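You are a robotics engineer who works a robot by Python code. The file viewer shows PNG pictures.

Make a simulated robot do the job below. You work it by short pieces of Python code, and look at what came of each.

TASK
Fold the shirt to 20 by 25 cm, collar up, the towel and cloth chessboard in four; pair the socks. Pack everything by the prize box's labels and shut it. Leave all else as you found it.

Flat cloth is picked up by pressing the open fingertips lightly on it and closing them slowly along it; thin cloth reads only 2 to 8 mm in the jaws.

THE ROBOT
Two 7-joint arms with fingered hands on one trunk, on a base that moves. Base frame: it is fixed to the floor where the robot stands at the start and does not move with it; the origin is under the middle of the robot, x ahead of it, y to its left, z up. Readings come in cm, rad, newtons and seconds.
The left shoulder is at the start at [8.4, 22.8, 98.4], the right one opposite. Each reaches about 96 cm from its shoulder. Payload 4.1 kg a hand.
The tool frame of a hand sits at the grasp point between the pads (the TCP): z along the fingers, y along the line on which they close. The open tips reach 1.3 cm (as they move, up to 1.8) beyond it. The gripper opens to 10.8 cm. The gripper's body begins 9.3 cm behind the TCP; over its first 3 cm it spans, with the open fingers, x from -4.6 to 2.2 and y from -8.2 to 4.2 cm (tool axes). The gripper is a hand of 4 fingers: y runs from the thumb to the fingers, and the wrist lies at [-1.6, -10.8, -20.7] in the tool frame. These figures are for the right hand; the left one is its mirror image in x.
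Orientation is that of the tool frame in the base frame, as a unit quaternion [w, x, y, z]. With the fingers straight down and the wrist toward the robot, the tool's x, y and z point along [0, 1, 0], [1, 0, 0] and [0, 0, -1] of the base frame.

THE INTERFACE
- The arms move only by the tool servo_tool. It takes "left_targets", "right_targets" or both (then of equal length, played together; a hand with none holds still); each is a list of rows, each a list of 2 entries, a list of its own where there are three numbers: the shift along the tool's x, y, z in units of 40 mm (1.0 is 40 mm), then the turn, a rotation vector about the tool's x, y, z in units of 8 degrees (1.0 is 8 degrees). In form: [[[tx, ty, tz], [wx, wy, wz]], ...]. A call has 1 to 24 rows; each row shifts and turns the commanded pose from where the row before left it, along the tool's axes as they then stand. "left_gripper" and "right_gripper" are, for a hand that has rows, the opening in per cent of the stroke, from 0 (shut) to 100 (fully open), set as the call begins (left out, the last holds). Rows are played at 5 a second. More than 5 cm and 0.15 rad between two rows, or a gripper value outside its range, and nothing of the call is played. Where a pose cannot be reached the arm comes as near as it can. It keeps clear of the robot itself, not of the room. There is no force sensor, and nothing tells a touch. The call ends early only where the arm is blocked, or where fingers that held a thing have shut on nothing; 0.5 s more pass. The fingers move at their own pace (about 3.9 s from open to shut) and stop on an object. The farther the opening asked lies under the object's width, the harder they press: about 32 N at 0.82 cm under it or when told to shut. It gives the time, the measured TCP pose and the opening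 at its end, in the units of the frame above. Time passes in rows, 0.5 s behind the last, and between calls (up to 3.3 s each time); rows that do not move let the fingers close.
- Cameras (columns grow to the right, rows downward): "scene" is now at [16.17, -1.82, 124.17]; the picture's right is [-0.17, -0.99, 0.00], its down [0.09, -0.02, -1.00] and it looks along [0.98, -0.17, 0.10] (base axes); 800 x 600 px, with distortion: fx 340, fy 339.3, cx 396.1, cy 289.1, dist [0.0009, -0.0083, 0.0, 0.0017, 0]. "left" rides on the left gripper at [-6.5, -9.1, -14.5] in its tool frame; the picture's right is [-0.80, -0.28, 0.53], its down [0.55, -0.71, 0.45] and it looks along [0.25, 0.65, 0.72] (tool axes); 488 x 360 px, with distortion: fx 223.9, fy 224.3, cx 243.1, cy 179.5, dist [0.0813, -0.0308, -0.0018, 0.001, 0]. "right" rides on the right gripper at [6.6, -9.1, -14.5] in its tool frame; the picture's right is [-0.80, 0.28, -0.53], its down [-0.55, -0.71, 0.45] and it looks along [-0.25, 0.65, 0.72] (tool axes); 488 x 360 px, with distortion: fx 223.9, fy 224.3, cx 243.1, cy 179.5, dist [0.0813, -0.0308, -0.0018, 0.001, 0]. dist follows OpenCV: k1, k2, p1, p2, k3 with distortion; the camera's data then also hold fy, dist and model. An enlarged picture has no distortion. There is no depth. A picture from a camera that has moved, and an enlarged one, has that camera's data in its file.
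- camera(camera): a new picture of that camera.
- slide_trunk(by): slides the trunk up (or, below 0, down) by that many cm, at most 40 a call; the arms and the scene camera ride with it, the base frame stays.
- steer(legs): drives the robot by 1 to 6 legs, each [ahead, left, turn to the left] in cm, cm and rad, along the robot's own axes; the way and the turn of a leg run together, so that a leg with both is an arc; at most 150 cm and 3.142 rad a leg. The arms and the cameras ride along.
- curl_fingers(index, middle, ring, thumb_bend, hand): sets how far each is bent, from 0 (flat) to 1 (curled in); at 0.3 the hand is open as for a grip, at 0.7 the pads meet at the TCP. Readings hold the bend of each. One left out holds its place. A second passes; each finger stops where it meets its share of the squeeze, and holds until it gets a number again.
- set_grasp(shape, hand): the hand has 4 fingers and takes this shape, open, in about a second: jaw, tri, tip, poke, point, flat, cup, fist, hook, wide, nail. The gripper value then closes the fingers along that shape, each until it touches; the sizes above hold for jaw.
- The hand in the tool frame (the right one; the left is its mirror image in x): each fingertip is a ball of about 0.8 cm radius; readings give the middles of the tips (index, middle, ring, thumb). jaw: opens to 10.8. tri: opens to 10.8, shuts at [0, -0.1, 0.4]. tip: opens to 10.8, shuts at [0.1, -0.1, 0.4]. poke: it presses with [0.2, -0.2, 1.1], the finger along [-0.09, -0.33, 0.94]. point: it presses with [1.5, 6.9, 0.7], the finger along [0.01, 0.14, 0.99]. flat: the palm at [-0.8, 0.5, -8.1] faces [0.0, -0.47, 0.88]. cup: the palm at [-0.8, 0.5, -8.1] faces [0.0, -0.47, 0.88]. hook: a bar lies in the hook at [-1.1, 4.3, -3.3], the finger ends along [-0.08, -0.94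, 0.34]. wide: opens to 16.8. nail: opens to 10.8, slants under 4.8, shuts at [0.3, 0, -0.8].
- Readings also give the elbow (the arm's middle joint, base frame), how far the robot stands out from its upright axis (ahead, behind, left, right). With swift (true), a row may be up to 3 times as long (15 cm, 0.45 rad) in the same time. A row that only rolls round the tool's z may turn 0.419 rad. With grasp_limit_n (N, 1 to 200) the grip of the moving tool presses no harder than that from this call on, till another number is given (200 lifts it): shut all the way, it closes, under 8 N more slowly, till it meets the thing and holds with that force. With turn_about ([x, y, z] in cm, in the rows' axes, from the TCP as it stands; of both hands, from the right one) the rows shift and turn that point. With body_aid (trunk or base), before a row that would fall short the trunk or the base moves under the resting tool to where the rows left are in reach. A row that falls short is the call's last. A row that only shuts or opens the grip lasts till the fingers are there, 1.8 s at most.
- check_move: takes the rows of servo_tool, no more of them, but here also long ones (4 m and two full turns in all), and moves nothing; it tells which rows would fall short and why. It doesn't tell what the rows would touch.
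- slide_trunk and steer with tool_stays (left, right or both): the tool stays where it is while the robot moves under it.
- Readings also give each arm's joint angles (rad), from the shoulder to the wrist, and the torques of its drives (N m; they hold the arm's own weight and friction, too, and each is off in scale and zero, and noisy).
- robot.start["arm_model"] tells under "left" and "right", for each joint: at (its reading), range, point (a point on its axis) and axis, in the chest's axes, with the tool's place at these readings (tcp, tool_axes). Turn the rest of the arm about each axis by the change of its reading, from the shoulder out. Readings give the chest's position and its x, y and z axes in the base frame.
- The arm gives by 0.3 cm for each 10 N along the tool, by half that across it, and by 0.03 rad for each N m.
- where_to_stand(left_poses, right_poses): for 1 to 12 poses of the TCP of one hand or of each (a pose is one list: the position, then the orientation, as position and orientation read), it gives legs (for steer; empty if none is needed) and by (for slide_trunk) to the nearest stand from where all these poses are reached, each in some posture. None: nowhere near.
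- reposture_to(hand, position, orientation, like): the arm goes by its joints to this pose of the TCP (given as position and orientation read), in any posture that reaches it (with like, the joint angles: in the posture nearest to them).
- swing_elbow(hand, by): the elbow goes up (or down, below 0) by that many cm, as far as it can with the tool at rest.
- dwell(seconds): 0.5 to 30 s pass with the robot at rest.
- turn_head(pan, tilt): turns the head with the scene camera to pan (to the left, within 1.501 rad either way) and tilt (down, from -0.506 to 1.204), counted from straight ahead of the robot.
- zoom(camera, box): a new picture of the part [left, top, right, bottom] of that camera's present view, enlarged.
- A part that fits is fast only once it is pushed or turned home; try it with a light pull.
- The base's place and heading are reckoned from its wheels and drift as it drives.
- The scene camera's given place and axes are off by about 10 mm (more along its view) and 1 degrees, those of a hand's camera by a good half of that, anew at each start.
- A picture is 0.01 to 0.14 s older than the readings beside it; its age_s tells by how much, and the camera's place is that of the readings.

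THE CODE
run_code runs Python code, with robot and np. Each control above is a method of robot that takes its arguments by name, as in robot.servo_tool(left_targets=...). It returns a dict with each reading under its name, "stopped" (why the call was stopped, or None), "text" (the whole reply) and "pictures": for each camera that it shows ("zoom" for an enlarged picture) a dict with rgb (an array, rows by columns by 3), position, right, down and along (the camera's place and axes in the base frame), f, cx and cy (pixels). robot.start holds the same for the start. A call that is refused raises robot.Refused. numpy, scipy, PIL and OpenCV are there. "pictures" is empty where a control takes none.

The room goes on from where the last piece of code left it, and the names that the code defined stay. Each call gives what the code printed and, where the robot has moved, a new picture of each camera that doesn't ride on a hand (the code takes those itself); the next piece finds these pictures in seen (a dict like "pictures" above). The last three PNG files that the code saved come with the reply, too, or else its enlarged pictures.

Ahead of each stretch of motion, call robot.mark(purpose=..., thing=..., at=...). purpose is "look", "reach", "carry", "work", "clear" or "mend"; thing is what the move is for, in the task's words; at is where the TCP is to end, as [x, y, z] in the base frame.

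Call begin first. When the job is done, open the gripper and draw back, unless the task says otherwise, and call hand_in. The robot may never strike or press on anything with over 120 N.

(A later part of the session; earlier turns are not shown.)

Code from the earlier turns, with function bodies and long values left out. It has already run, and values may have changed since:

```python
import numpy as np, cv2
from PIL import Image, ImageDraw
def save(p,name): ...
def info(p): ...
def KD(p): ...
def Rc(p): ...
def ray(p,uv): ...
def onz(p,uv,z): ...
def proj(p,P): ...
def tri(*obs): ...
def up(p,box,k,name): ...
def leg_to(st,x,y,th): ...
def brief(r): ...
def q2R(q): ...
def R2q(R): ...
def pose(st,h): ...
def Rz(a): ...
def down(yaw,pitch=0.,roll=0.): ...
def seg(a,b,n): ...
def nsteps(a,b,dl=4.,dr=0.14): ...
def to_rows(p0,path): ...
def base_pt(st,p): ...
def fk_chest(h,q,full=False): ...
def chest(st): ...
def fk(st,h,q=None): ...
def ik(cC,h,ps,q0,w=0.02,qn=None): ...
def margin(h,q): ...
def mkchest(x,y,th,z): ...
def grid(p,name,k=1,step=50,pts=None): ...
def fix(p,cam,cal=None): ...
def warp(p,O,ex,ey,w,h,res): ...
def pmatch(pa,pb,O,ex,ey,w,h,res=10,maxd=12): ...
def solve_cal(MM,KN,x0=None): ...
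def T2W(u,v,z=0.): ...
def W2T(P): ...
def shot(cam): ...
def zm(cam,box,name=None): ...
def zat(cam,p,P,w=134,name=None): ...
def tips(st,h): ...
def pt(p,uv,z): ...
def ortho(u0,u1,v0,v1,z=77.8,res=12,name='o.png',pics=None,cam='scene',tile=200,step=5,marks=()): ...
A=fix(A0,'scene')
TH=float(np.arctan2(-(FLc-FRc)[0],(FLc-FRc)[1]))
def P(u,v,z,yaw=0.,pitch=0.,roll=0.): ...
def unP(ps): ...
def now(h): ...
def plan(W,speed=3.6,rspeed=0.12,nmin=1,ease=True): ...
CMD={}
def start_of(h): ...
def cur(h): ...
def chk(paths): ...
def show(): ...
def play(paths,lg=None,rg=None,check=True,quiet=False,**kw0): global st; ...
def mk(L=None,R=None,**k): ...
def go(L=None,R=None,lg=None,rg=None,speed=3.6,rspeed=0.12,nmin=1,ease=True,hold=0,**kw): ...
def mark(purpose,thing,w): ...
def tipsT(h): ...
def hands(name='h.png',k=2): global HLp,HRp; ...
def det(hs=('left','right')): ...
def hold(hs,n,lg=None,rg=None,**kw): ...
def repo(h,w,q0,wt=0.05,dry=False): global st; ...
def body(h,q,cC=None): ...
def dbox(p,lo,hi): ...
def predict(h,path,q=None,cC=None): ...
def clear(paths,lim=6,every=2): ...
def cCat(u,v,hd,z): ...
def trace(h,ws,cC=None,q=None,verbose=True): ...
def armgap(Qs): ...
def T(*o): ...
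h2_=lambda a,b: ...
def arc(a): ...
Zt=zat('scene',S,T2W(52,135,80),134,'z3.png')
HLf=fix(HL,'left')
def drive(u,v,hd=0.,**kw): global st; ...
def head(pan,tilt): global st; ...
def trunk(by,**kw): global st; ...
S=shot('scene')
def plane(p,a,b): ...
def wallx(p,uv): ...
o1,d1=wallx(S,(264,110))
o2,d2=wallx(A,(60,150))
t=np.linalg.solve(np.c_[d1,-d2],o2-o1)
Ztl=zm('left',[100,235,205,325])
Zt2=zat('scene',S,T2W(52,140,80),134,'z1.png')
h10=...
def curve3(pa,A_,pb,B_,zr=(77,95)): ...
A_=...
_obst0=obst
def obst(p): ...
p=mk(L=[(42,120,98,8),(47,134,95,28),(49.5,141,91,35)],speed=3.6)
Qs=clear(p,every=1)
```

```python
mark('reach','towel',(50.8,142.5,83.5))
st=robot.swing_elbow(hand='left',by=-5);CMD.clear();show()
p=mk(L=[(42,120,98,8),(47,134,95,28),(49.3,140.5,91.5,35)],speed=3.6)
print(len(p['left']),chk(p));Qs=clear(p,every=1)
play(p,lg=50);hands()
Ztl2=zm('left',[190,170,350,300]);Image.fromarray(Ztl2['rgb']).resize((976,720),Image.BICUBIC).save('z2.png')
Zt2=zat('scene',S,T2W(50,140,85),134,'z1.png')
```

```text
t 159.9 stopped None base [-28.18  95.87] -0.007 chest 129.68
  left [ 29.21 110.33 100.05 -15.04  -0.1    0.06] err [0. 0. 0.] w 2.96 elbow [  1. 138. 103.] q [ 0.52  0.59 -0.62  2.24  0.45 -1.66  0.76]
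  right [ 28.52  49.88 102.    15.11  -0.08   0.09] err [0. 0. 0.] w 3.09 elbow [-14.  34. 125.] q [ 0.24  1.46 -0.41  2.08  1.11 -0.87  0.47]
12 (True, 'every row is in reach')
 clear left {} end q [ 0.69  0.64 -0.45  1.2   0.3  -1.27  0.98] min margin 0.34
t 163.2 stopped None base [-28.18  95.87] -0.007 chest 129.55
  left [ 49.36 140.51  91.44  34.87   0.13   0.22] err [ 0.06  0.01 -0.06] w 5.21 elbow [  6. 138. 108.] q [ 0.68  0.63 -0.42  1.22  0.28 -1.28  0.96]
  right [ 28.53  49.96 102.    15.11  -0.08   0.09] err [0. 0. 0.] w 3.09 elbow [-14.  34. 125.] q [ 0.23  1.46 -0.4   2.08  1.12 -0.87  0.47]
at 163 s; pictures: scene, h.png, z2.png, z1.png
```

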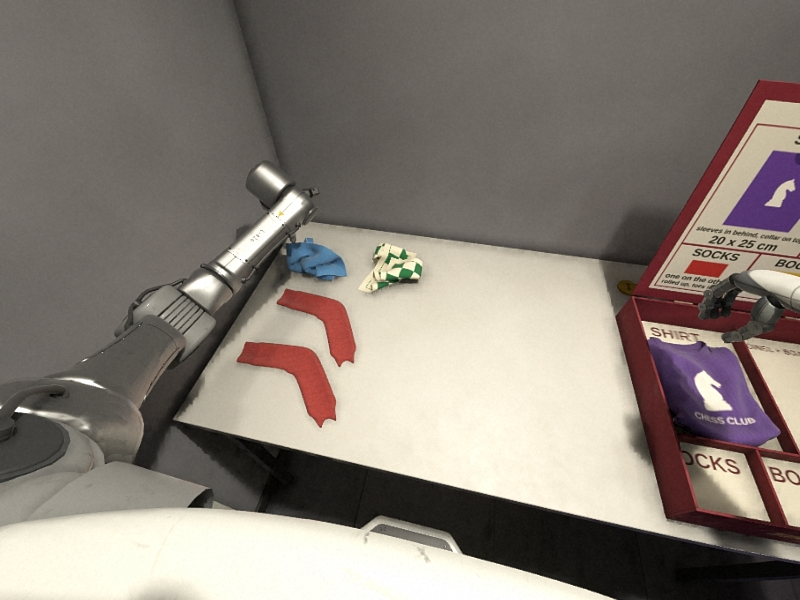

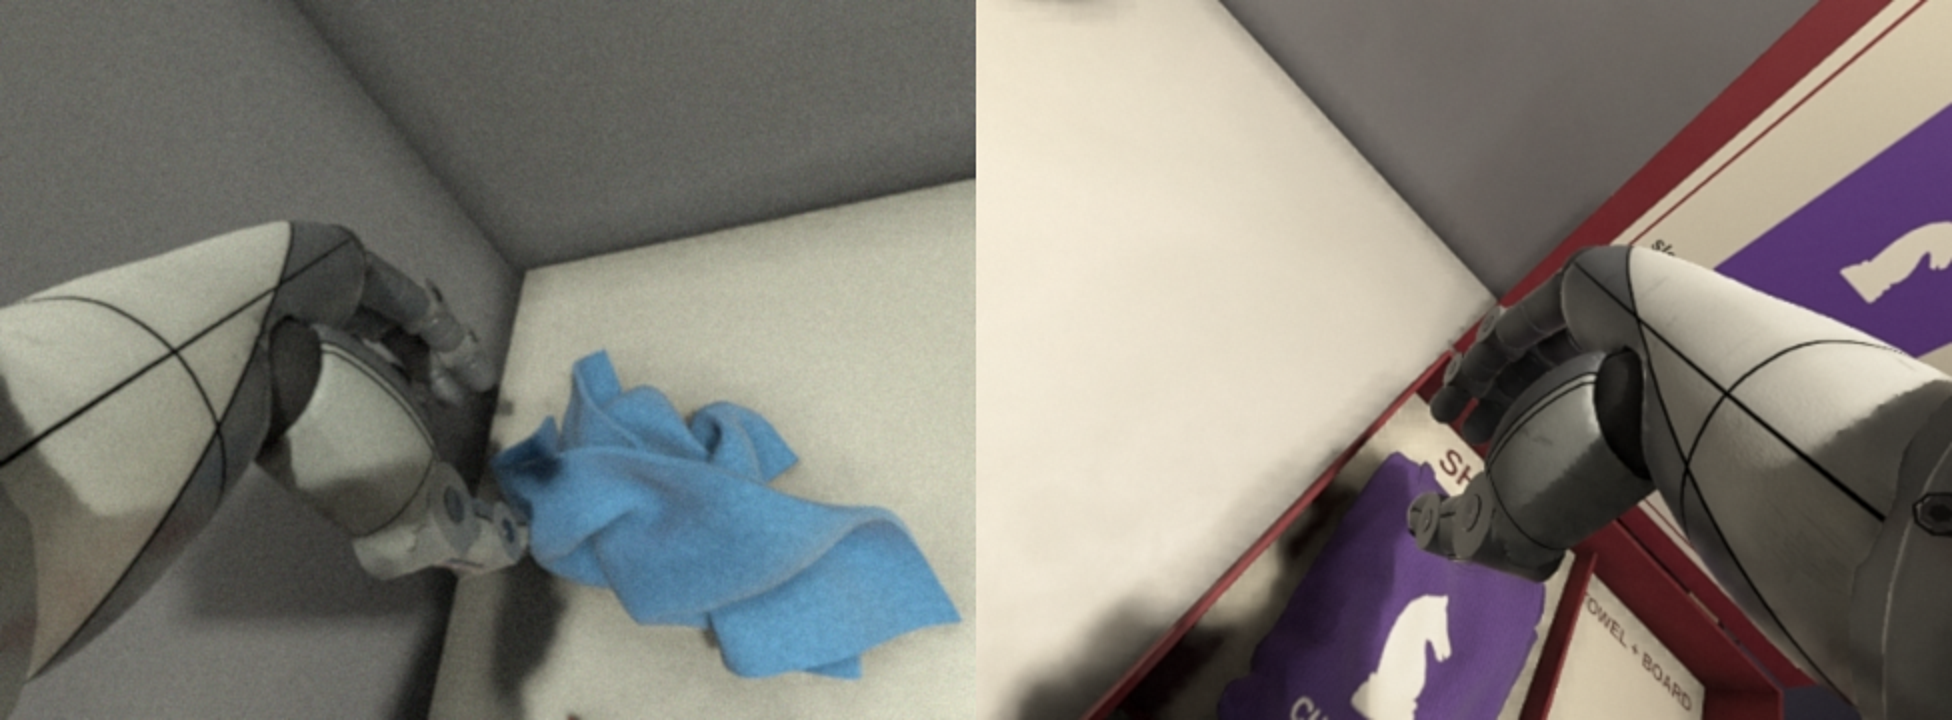

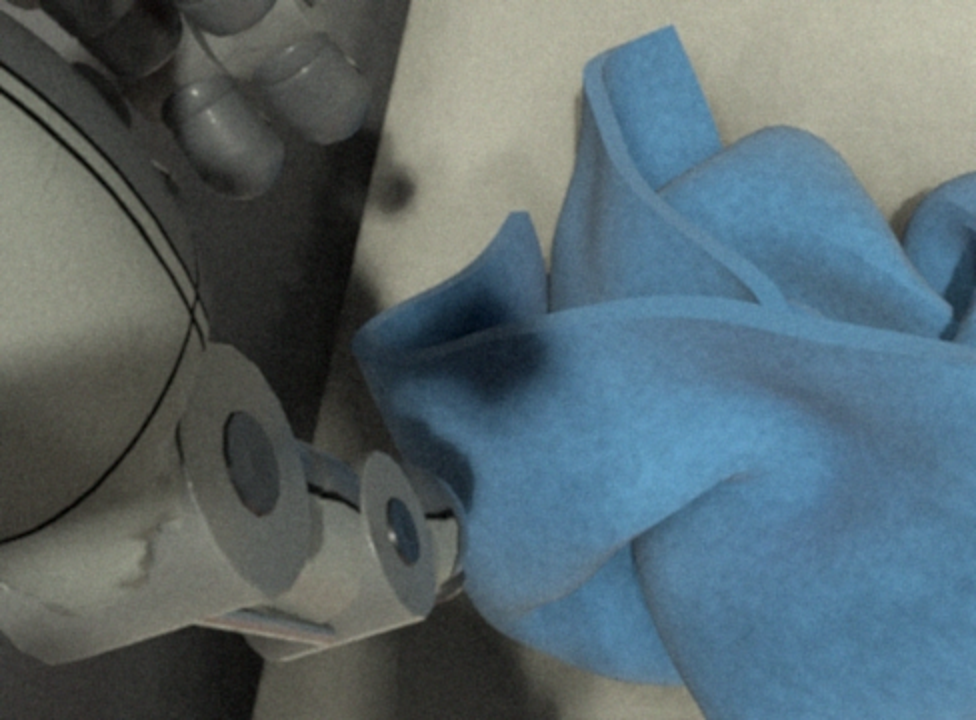

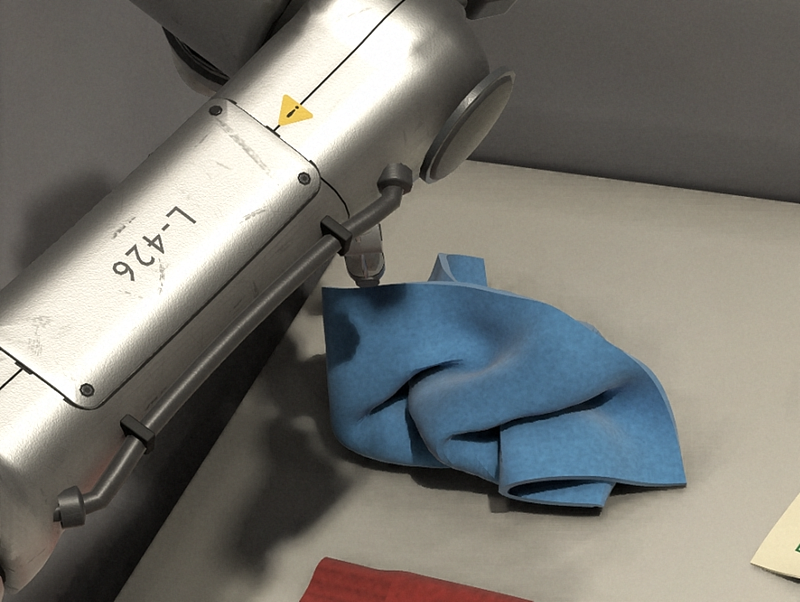

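```python
print('L',T((Zt2,(322,288)),(Ztl2,h2_(357,350))))
curve3(Zt2,[(345,287),(390,285),(420,283),(450,285),(480,290),(520,298),(545,305)],Ztl2,[h2_(*x) for x in[(357,350),(440,355),(500,338),(560,320),(640,307),(720,308),(800,318),(900,340),(975,355)]]);
print('side');curve3(Zt2,[(324,320),(327,360),(331,410)],Ztl2,[h2_(*x) for x in[(357,350),(390,415),(440,480),(468,540),(470,590)]]);
print('back flap',[pt(Ztl2,h2_(518,214),z) for z in(78,80,82)])
print('3rd corner',T((Zt2,(484,258)),(Ztl2,h2_(672,27))))
```

```text
L (array([ 49.89, 144.12,  85.37]), array([0.03, 0.03]))
(345, 287) [array([ 49.9, 142.8,  85.7])]
(390, 285) [array([ 50.3, 140.6,  85.8])]
(420, 283) [array([ 50.8, 139.3,  85.8])]
(450, 285) [array([ 51. , 137.9,  85.6])]
(480, 290) [array([ 51.1, 136.4,  85.6])]
(520, 298) [array([ 50.7, 134.2,  85.7])]
(545, 305) []
side
(324, 320) [array([ 49. , 143.9,  84.1])]
(327, 360) [array([ 48.4, 144.1,  82. ])]
(331, 410) []
back flap [array([ 55.45, 145.13,  78.  ]), array([ 54.72, 144.04,  80.  ]), array([ 54.  , 142.95,  82.  ])]
3rd corner (array([ 60.06, 141.03,  79.13]), array([0.05, 0.05]))
at 163 s; pictures: none, as the robot has not moved
```

```python
p=mk(L=[(49.6,142,88,27),(49.5,142.3,84.2,25)],speed=2.2);print(chk(p));clear(p,every=1)
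play(p,quiet=True)
hold(('left',),9,lg=0);det(('left',));hands()
Zt2=zat('scene',S,T2W(50,140,85),134,'z1.png')
```

```text
(True, 'every row is in reach')
 clear left {('palm', 'leftwall'): (4.1, 4), ('wrist', 'leftwall'): (5.4, 4)} end q [ 0.66  0.61 -0.47  1.03  0.37 -0.99  0.78] min margin 0.78
t 169.3 stopped None base [-28.18  95.87] -0.007 chest 129.67
  left [ 49.59 142.32  84.21  25.05   0.09   0.07] err [0.09 0.02 0.01] w 0.0 elbow [  5. 138. 107.] q [ 0.65  0.62 -0.48  1.04  0.38 -0.99  0.79]
  right [ 28.52  49.96 102.01  15.11  -0.08   0.09] err [0. 0. 0.] w 3.09 elbow [-14.  34. 125.] q [ 0.23  1.46 -0.41  2.08  1.11 -0.87  0.47]
   left tips [[-1.05, 0.32, 0.47], [0.76, 0.69, 0.56], [2.7, -0.08, -0.01], [-0.06, -0.88, 0.38]] bend [0.7, 0.69, 0.72, 0.7] tq [22.4, 11.1, 2.78, 6.15, -1.3, 0.62, -0.07] tipz [83.74 83.65 84.22 83.83]
at 171 s; pictures: scene, h.png, z1.png
```

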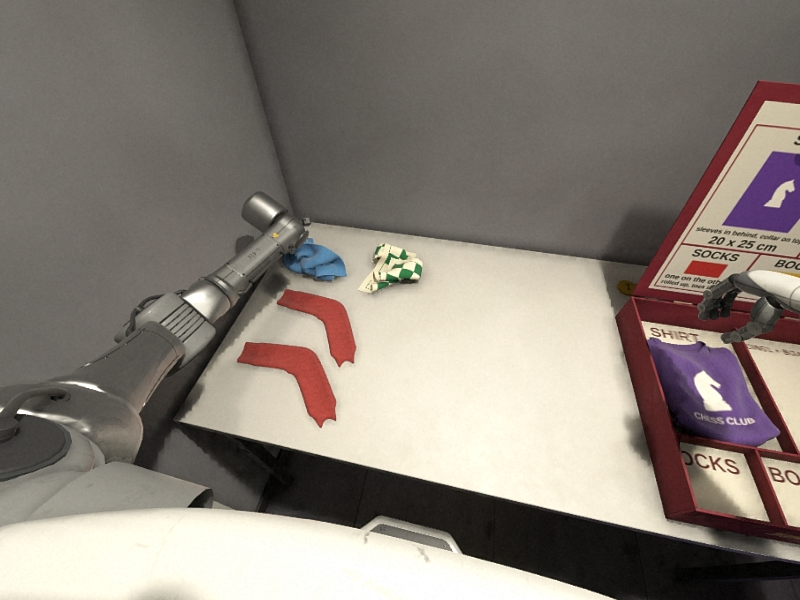

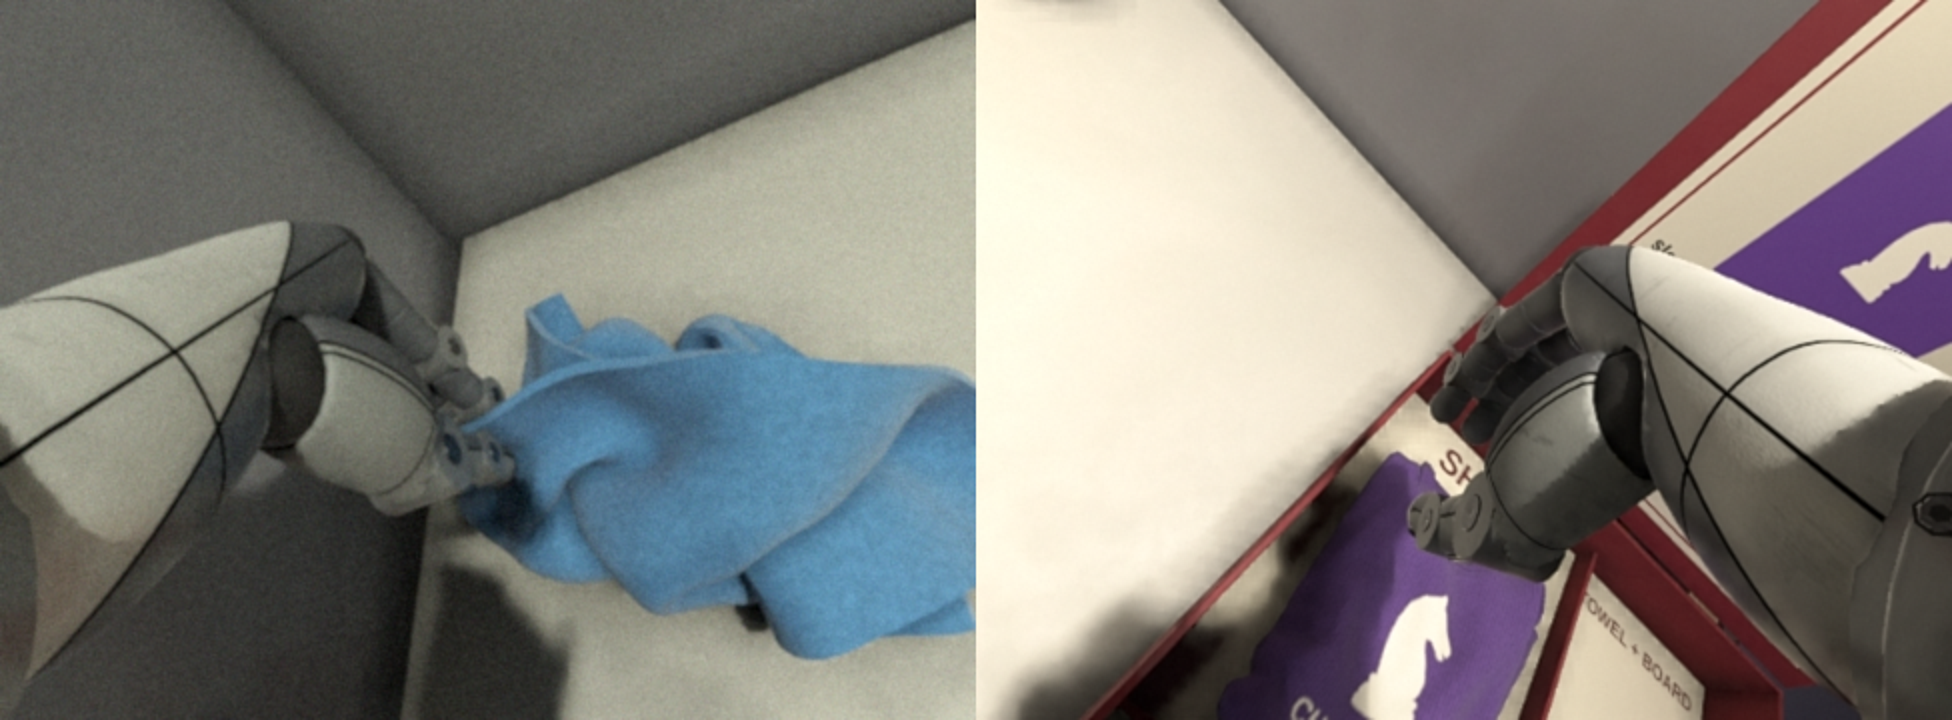

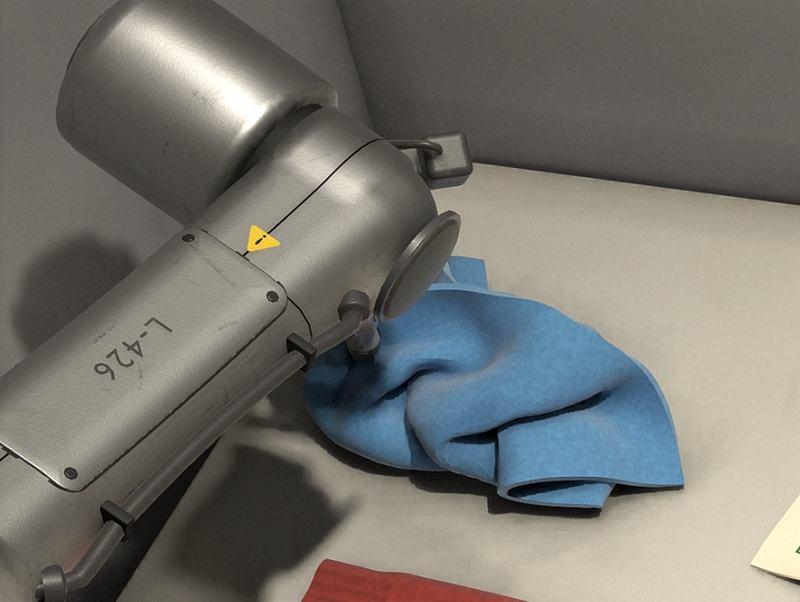

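```python
p=mk(L=[(50,141,92,23,3),(51,136,110,15,12),(49,126,124,5,22),(40,98,124,0,25)],speed=3.6)
print(len(p['left']),chk(p));Qs=clear(p,every=1)
print([body('left',q)[5][0].round(0).tolist() for q in Qs['left']][::2])
mark('work','towel',(40,98,124))
play({'left':p['left'][:7]});hands()
```

```text
22 (True, 'every row is in reach')
 clear left {('wrist', 'leftwall'): (5.8, 0), ('palm', 'leftwall'): (4.5, 0), ('upper', 'leftwall'): (3.4, 9), ('fore', 'leftwall'): (5.5, 6)} end q [ 1.08  0.37 -0.73  1.99  0.15 -1.83  1.05] min margin 0.17
[[5.0, 138.0, 107.0], [5.0, 140.0, 109.0], [5.0, 141.0, 110.0], [6.0, 142.0, 112.0], [7.0, 142.0, 114.0], [8.0, 142.0, 116.0], [10.0, 141.0, 117.0], [11.0, 138.0, 116.0], [12.0, 135.0, 116.0], [14.0, 131.0, 115.0], [16.0, 126.0, 116.0]]
t 173.3 stopped None base [-28.18  95.87] -0.007 chest 129.62
  left [ 50.98 137.25 106.53  17.    10.02   0.13] err [ 0.05 -0.04 -0.04] w 0.0 elbow [  6. 142. 112.] q [ 0.73  0.77 -0.39  1.52  0.42 -1.32  0.76]
  right [ 28.54  49.98 102.01  15.11  -0.08   0.09] err [0. 0. 0.] w 3.09 elbow [-14.  34. 125.] q [ 0.23  1.46 -0.41  2.08  1.12 -0.87  0.47]
at 174 s; pictures: scene, h.png
```

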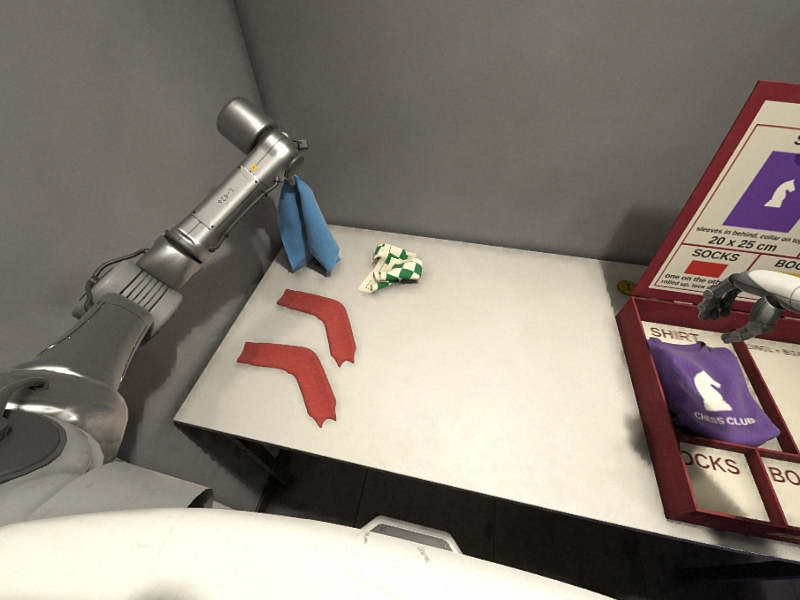

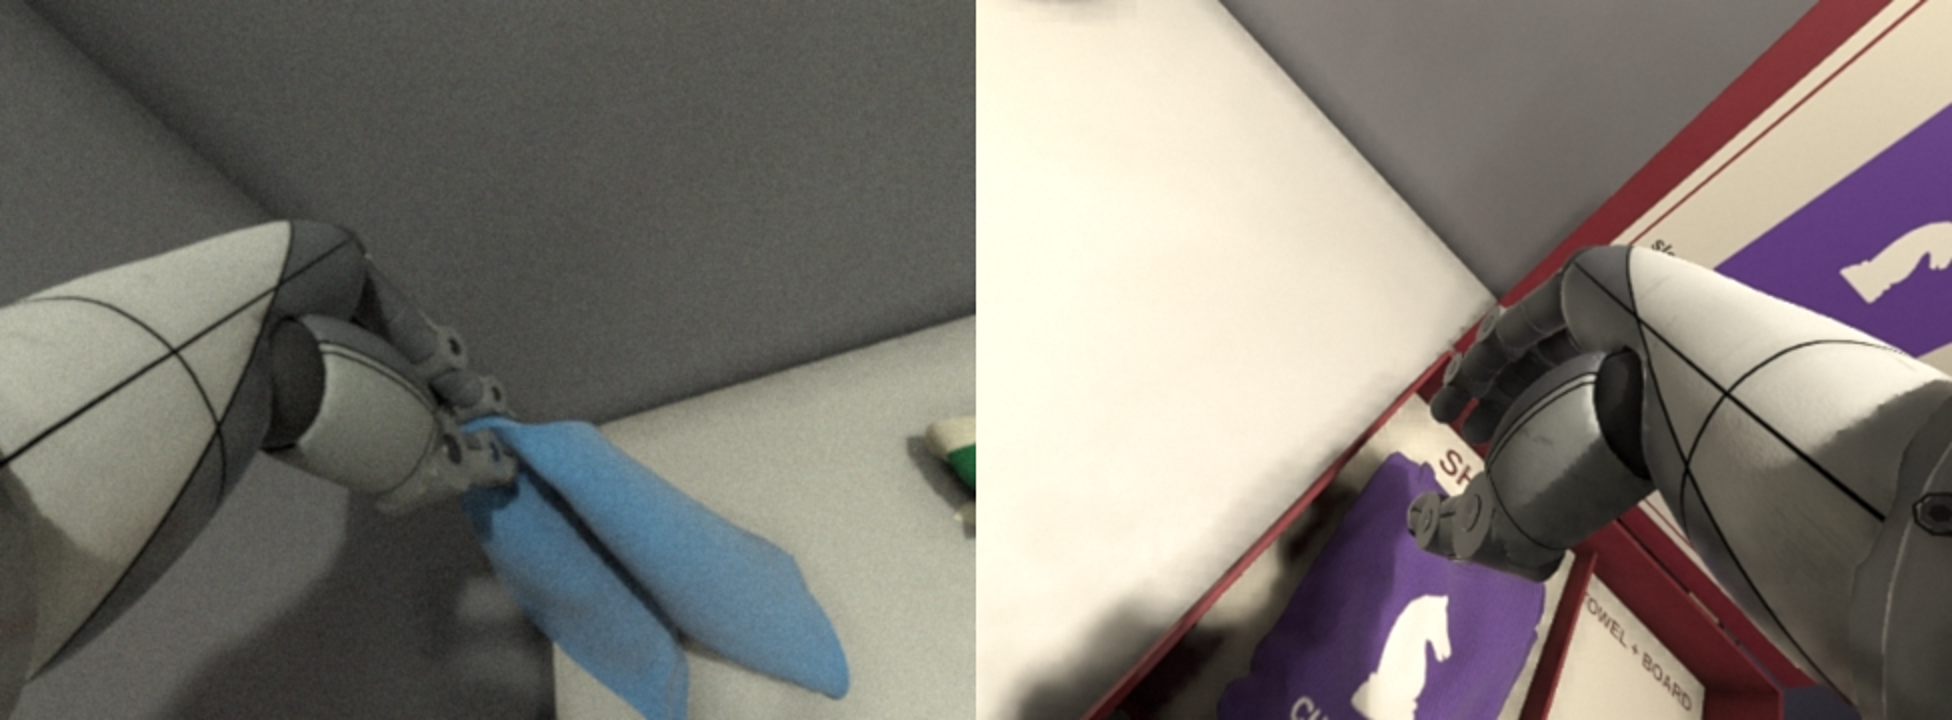

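```python
p=mk(L=[(50.5,133,118,11,17),(48,124,125,4,23),(41,110,125,0,25)],speed=3.6)
print(len(p['left']),chk(p));Qs=clear(p,every=1)
play(p)
drive(-32,83,0)
head(0,0.72)
hands();S=shot('scene');Zt2=zat('scene',S,T2W(38,97,103),220,'z1.png')
```

```text
13 (True, 'every row is in reach')
 clear left {('upper', 'leftwall'): (3.2, 2), ('fore', 'leftwall'): (5.3, 1)} end q [ 0.97  0.59 -0.55  2.1   0.29 -1.75  0.94] min margin 0.26
t 179.6 stopped None base [-28.18  95.87] -0.007 chest 129.53
  left [ 41.   109.91 124.93  -0.02  24.82   0.07] err [ 0.   -0.09 -0.07] w 0.0 elbow [ 13. 134. 115.] q [ 0.97  0.59 -0.55  2.12  0.3  -1.76  0.94]
  right [ 28.52  49.93 101.99  15.11  -0.08   0.09] err [0. 0. 0.] w 3.09 elbow [-14.  34. 125.] q [ 0.23  1.46 -0.4   2.08  1.12 -0.87  0.47]
t 181.7 stopped None base [-31.99  83.37] 0.007 chest 129.53
  left [ 37.1   97.82 124.97   0.2   24.95   0.2 ] err [0. 0. 0.] w 0.0 elbow [  9. 122. 115.] q [ 0.97  0.59 -0.55  2.12  0.29 -1.76  0.94]
  right [ 24.8   37.72 102.01  15.35  -0.08   0.09] err [0. 0. 0.] w 3.09 elbow [-18.  22. 125.] q [ 0.24  1.46 -0.41  2.08  1.12 -0.87  0.47]
at 185 s; pictures: scene, h.png, z1.png
```

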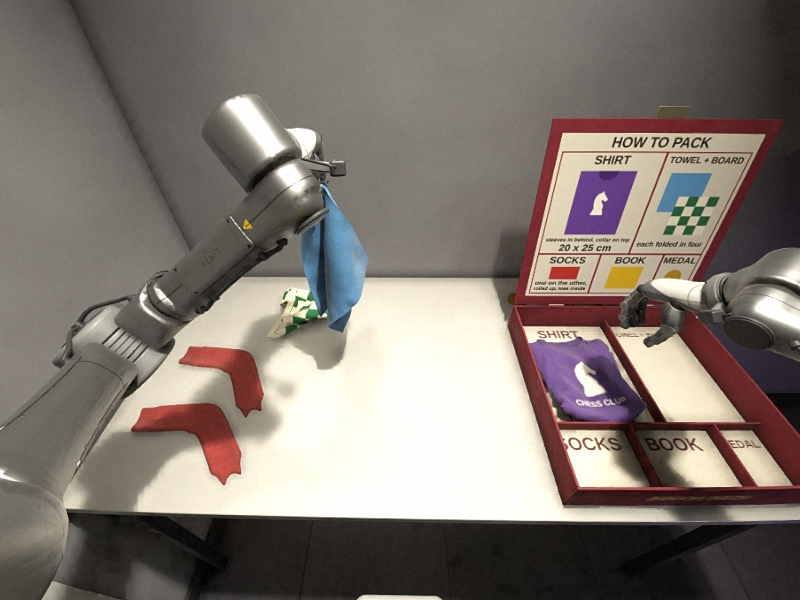

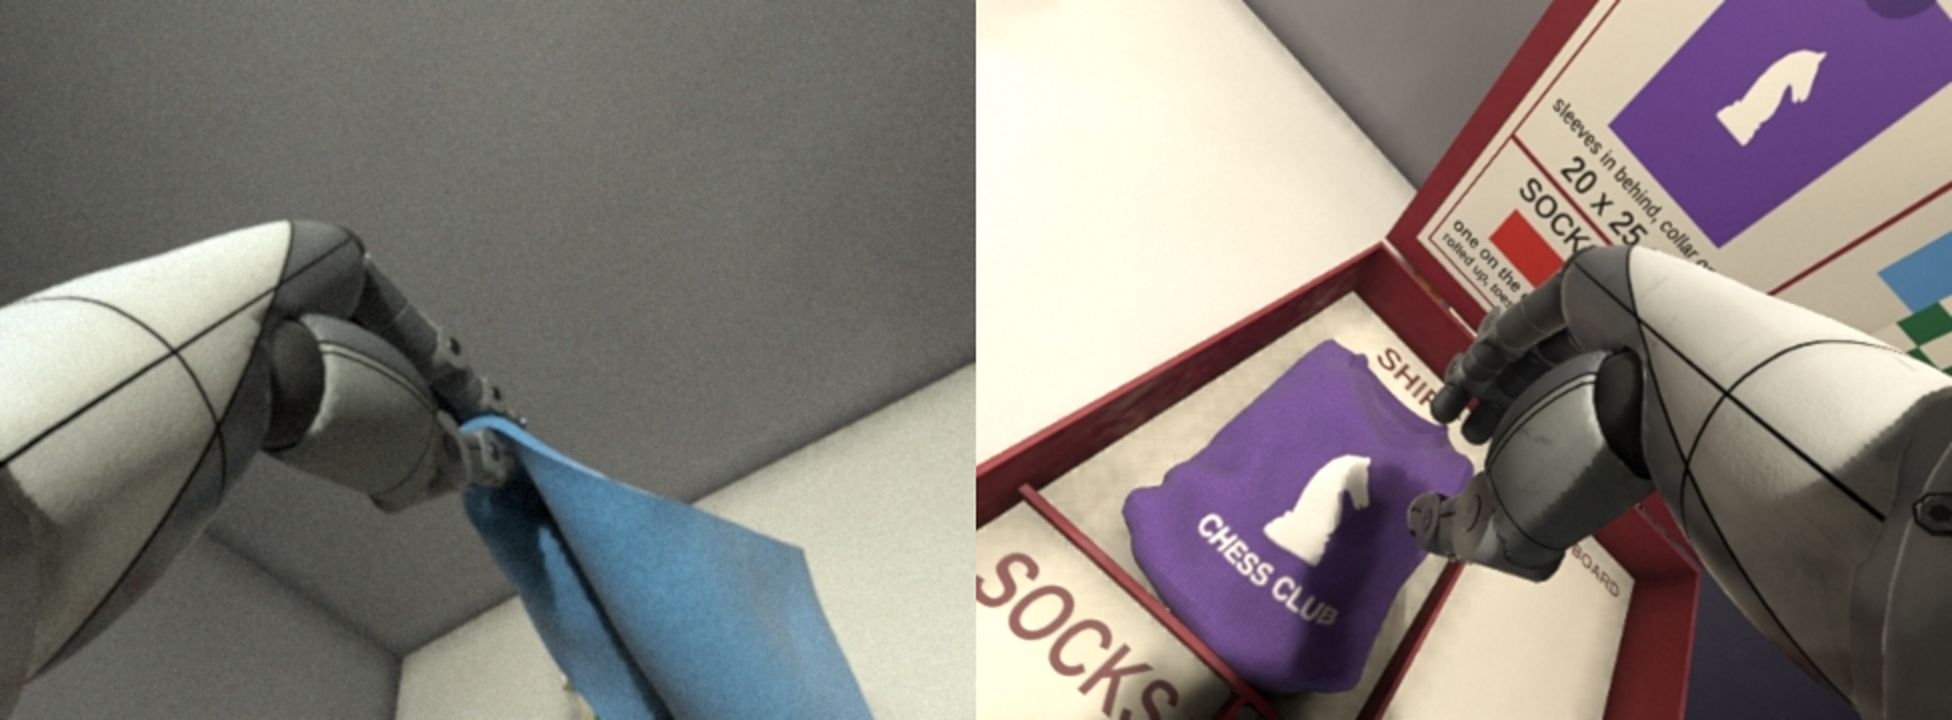

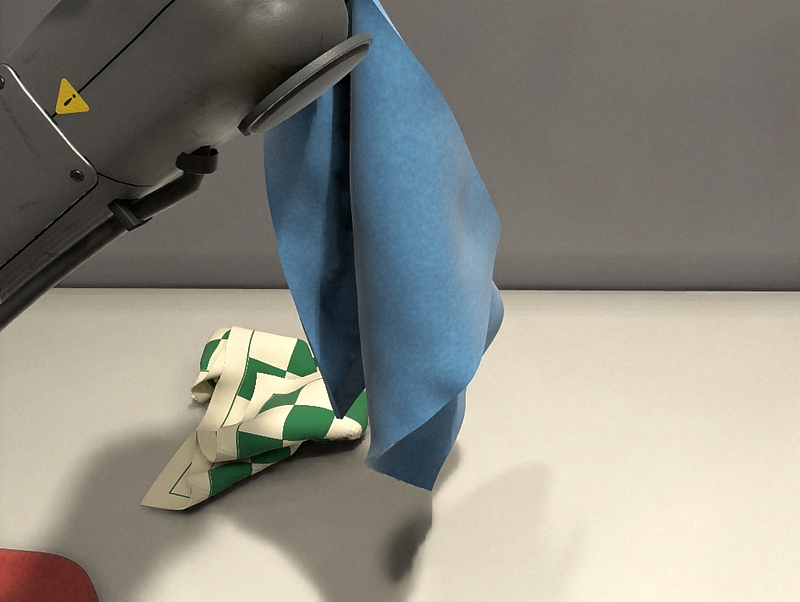

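```python
print('R',T((Zt2,(500,222)),(HLp,(401.5,274))))
curve3(Zt2,[(400,35),(430,75),(455,120),(478,170),(492,200)],HLp,[(250,212),(290,231),(330,249),(365,263),(401.5,274)],zr=(80,130));
print('lower edge');curve3(Zt2,[(498,245),(494,275),(490,315),(483,350)],HLp,[(401.5,274),(408,300),(420,328),(437,359)],zr=(80,130));
Ztl2=zm('left',[300,220,488,360]);Image.fromarray(Ztl2['rgb']).resize((976,720),Image.BICUBIC).save('z2.png')
Zt3=zat('scene',S,T2W(42,92,102),134,'z1.png')
```

```text
R (array([ 37.72,  90.16, 109.67]), array([0.41, 0.41]))
(400, 35) [array([ 34.8,  94.2, 122.9])]
(430, 75) [array([ 33.4,  92.7, 121.5])]
(455, 120) [array([ 34.5,  91.9, 118.3])]
(478, 170) [array([ 37.4,  91.5, 113.2])]
(492, 200) [array([ 39.5,  91.2, 109.7])]
lower edge
(498, 245) [array([ 36.5,  90.6, 108.8])]
(494, 275) [array([ 36.3,  91. , 106.7])]
(490, 315) [array([ 36. ,  91.4, 103.9])]
(483, 350) [array([ 34.2,  91.7, 102.8])]
at 189 s; pictures: z2.png, z1.png
```

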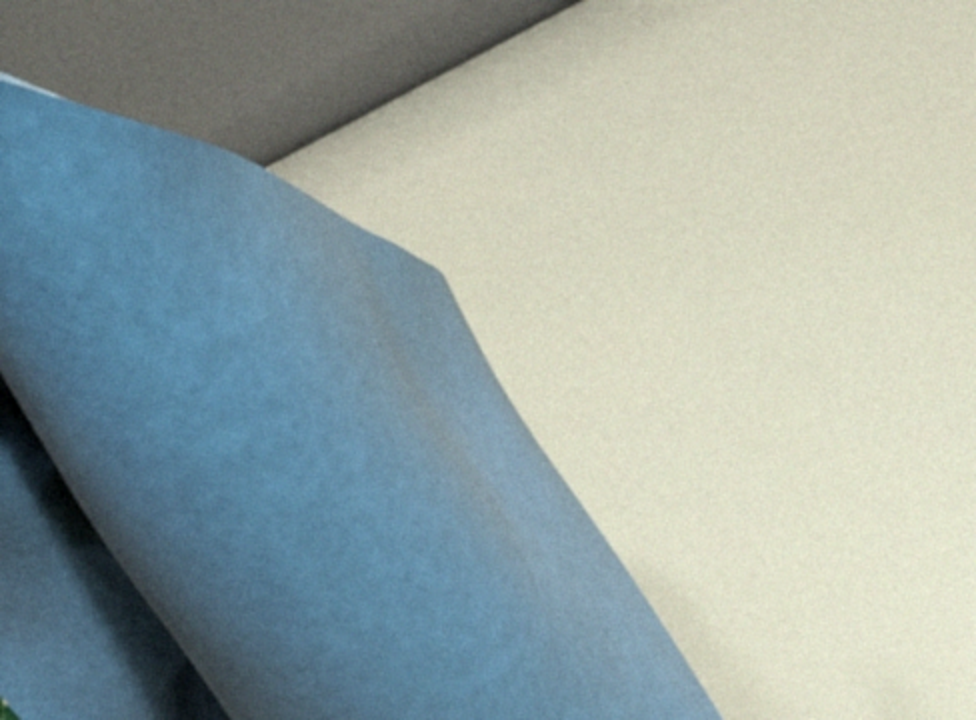

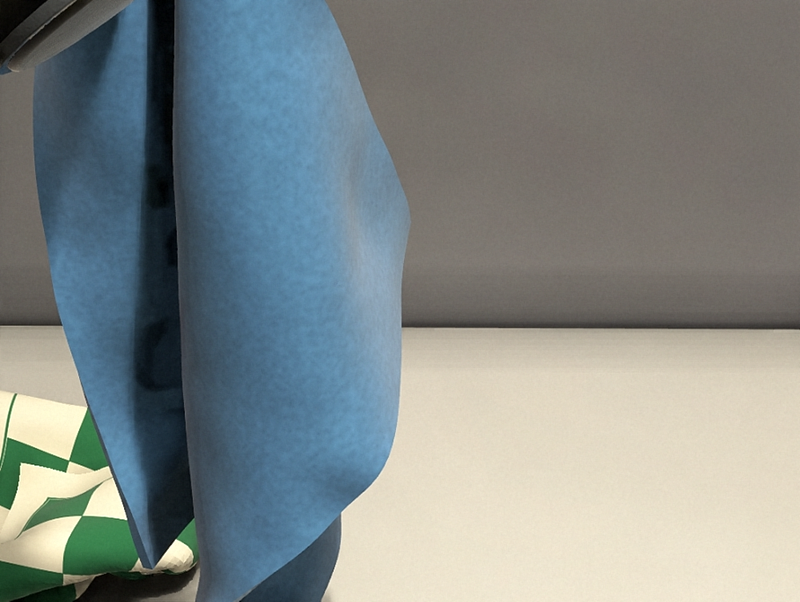

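```python
p=mk(R=[(36,58,103,45,20),(43,73,103,70,40)],speed=3.8,rspeed=0.13)
print(len(p['right']),chk(p));Qs=clear(p)
mark('reach','towel',(43,73,103))
play(p,rg=55);hands()
Zt3=zat('scene',S,T2W(40,92,104),200,'z1.png')
```

```text
12 (True, 'every row is in reach')
 clear right {} end q [ 0.76  0.6  -0.4   1.38  1.84 -0.92 -0.98] min margin 0.45
t 192.4 stopped None base [-31.98  83.38] 0.007 chest 129.53
  left [ 37.02  97.81 125.03   0.11  24.96   0.22] err [0. 0. 0.] w 0.0 elbow [  9. 122. 115.] q [ 0.97  0.59 -0.55  2.12  0.29 -1.76  0.94]
  right [ 42.96  73.01 103.02  69.84  40.03   0.11] err [-0.04  0.01  0.02] w 5.86 elbow [  4.  41. 111.] q [ 0.78  0.65 -0.48  1.4   1.91 -0.86 -0.99]
at 194 s; pictures: scene, h.png, z1.png
```

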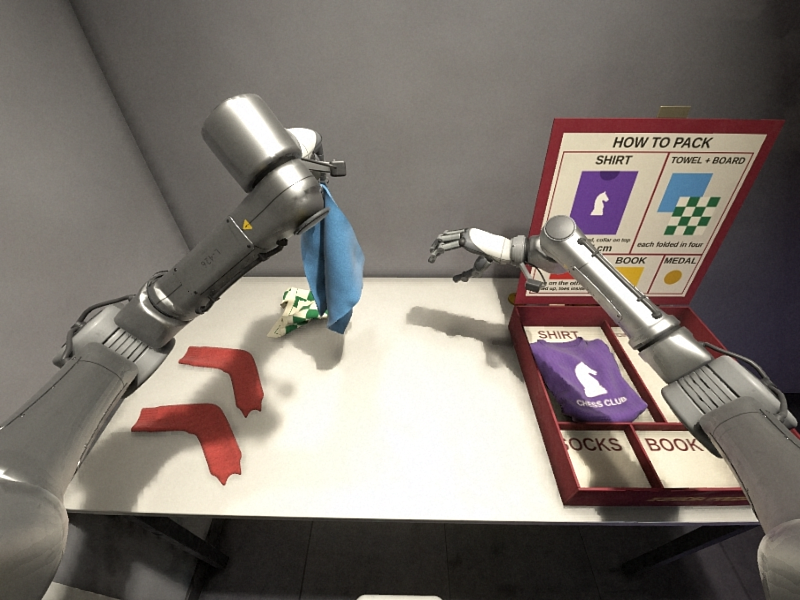

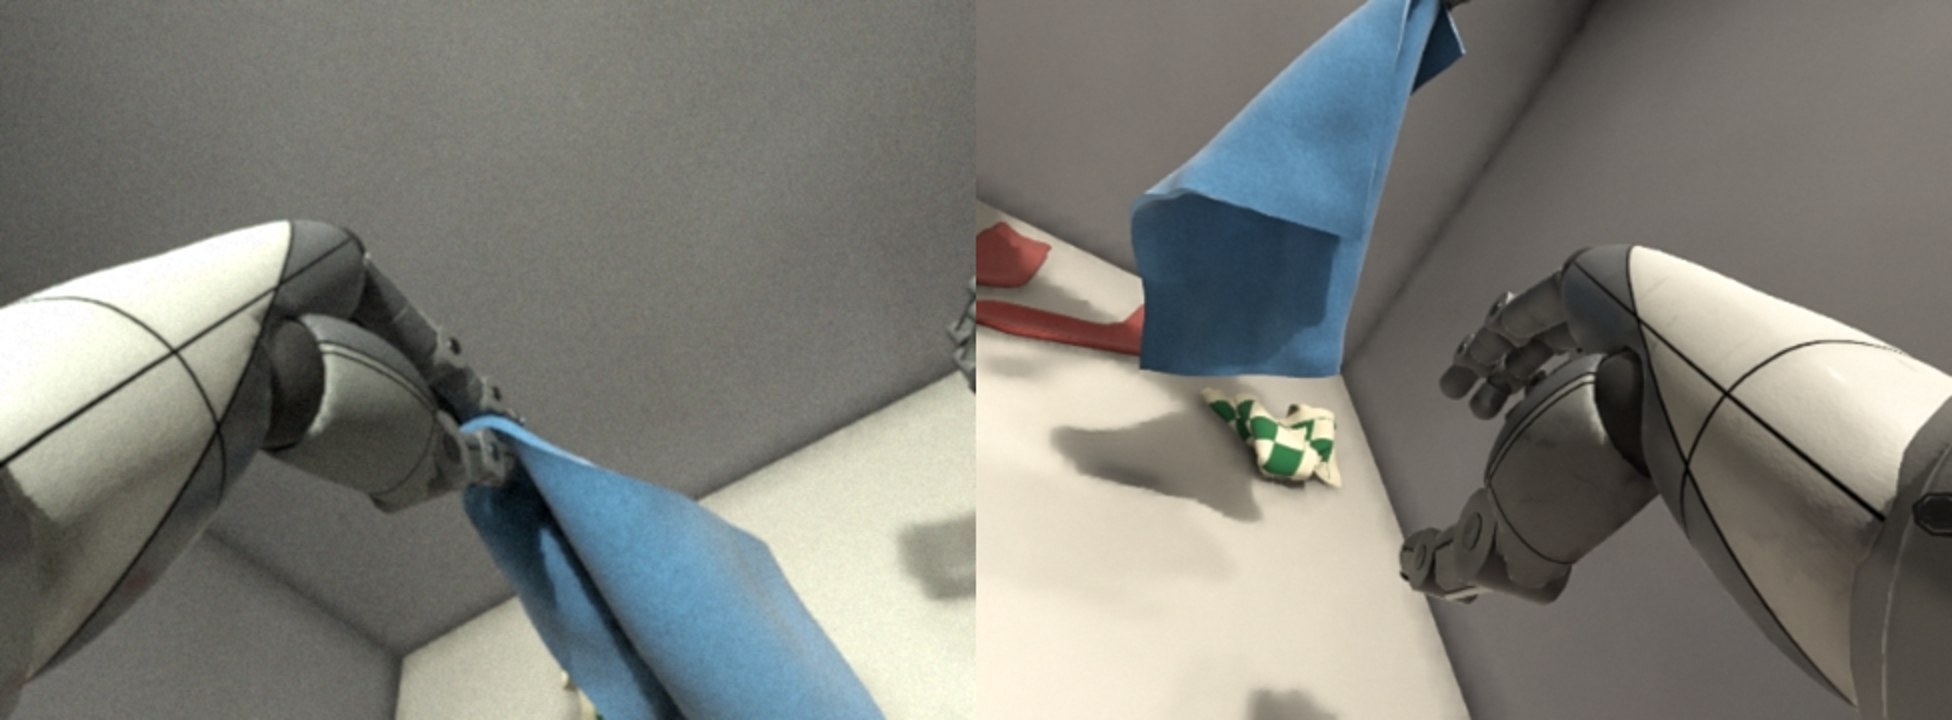

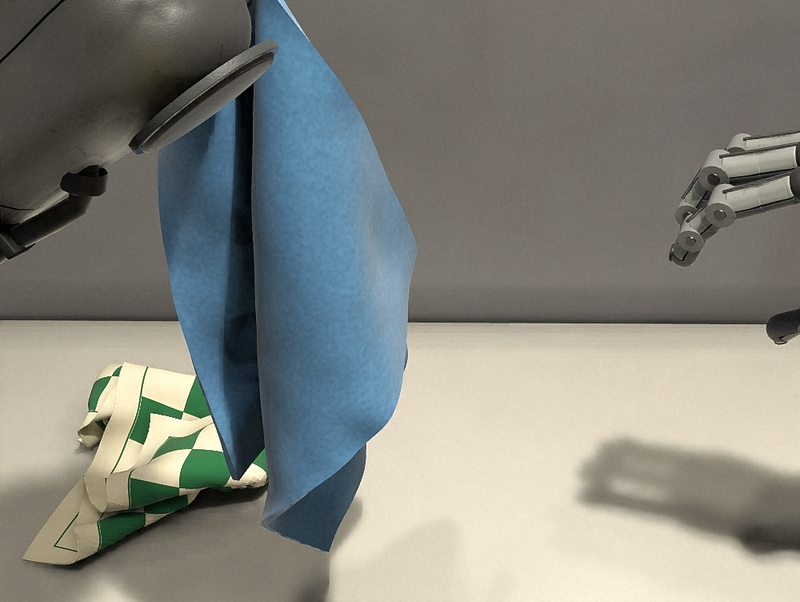

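```python
Zr=zm('right',[40,0,290,200]);Image.fromarray(Zr['rgb']).resize((976,720),Image.BICUBIC).save('z2.png')
print('R',T((Zt3,(417,250)),(HRp,(182,118)),(HLp,(384,272))))
print('diag',T((Zt3,(330,552)),(HRp,(82.5,184))))
print('other',T((Zt3,(236,478)),(HRp,(181,188))),T((Zt3,(408,350)),(HRp,(181,188))))
def epi(pa,a,pb,name,k=1,zr=(85,125)):
    im=Image.open(name);d=ImageDraw.Draw(im);o=np.array(pa['position']);r=ray(pa,a)[0]
    X=[o+r*s for s in np.linspace(10,120,111)];uv=proj(pb,X)*k
    d.line([tuple(x) for x in uv],fill=(255,255,0));im.save(name)
for a in[(182,118),(181,188),(82.5,184),(244,26)]: epi(HRp,a,Zt3,'z1.png')
```

```text
R (array([ 39.8 ,  91.09, 107.26]), array([0.42, 0.92, 0.51]))
diag (array([34.1 , 96.96, 89.57]), array([0.02, 0.02]))
other (array([ 46.48, 104.32,  89.85]), array([4.88, 4.88])) (array([45.01, 92.74, 96.73]), array([0.52, 0.52]))
at 194 s; pictures: z2.png, z1.png
```

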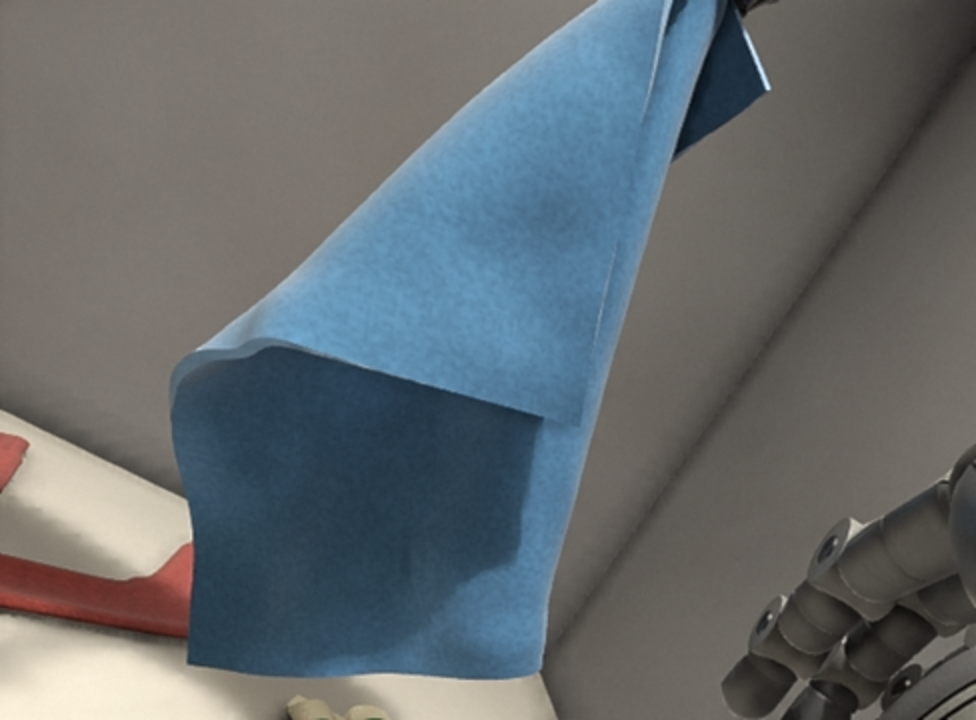

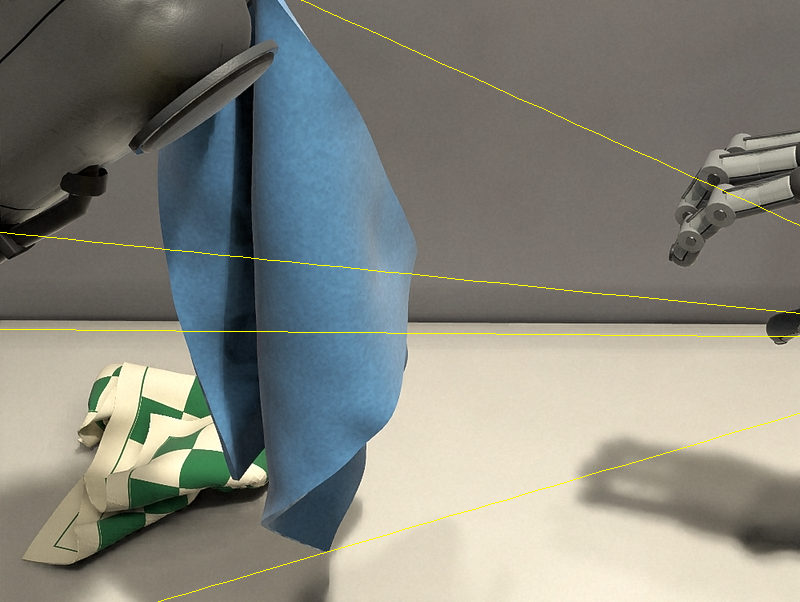

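```python
p=mk(L=[(35,97,124,-70,15,0)],R=[(33,76,106,18,0,68)],speed=3.0,rspeed=0.11)
print(len(p['right']),chk(p));armgap(clear(p))
```

```text
14 (True, 'every row is in reach')
 clear left {} end q [ 1.    0.69 -0.22  1.78  1.51 -1.52 -0.23] min margin 0.36
 clear right {} end q [ 0.74  0.89 -0.76  1.77  1.85 -0.55  0.59] min margin 0.74
 arm gap (32.0, 'palm', 'palm', 2)
at 194 s; pictures: scene
```

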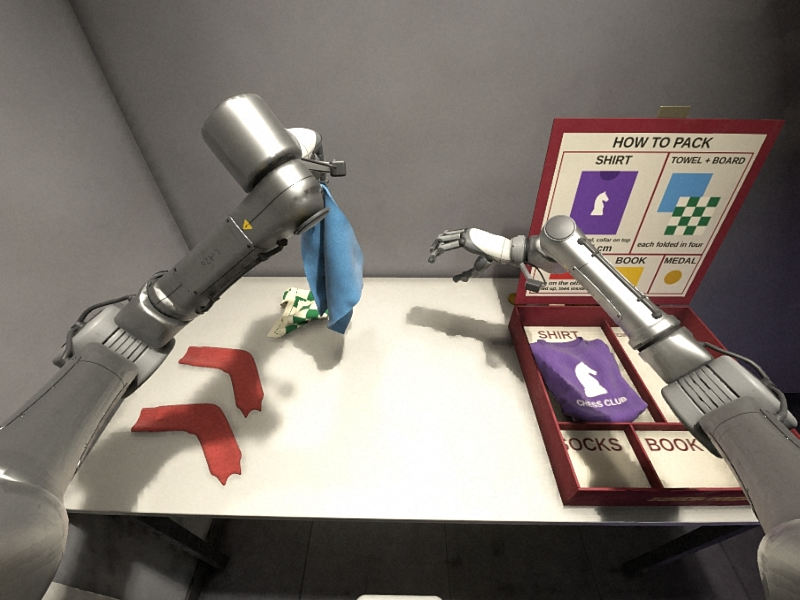

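```python
mark('reach','towel',(33,76,106))
play(p);hands()
Zt3=zat('scene',S,T2W(35,92,104),200,'z1.png')
```

```text
t 197.7 stopped None base [-31.98  83.38] 0.007 chest 129.53
  left [ 35.05  96.99 124.01 -69.63  15.14   0.01] err [ 0.05 -0.01  0.01] w 0.0 elbow [  8. 127. 120.] q [ 1.01  0.74 -0.27  1.79  1.54 -1.47 -0.21]
  right [ 33.    75.99 105.95  18.02  -0.05  67.79] err [-0.   -0.01 -0.05] w 5.86 elbow [  0.  34. 114.] q [ 0.75  0.9  -0.78  1.79  1.85 -0.53  0.6 ]
at 199 s; pictures: scene, h.png, z1.png
```

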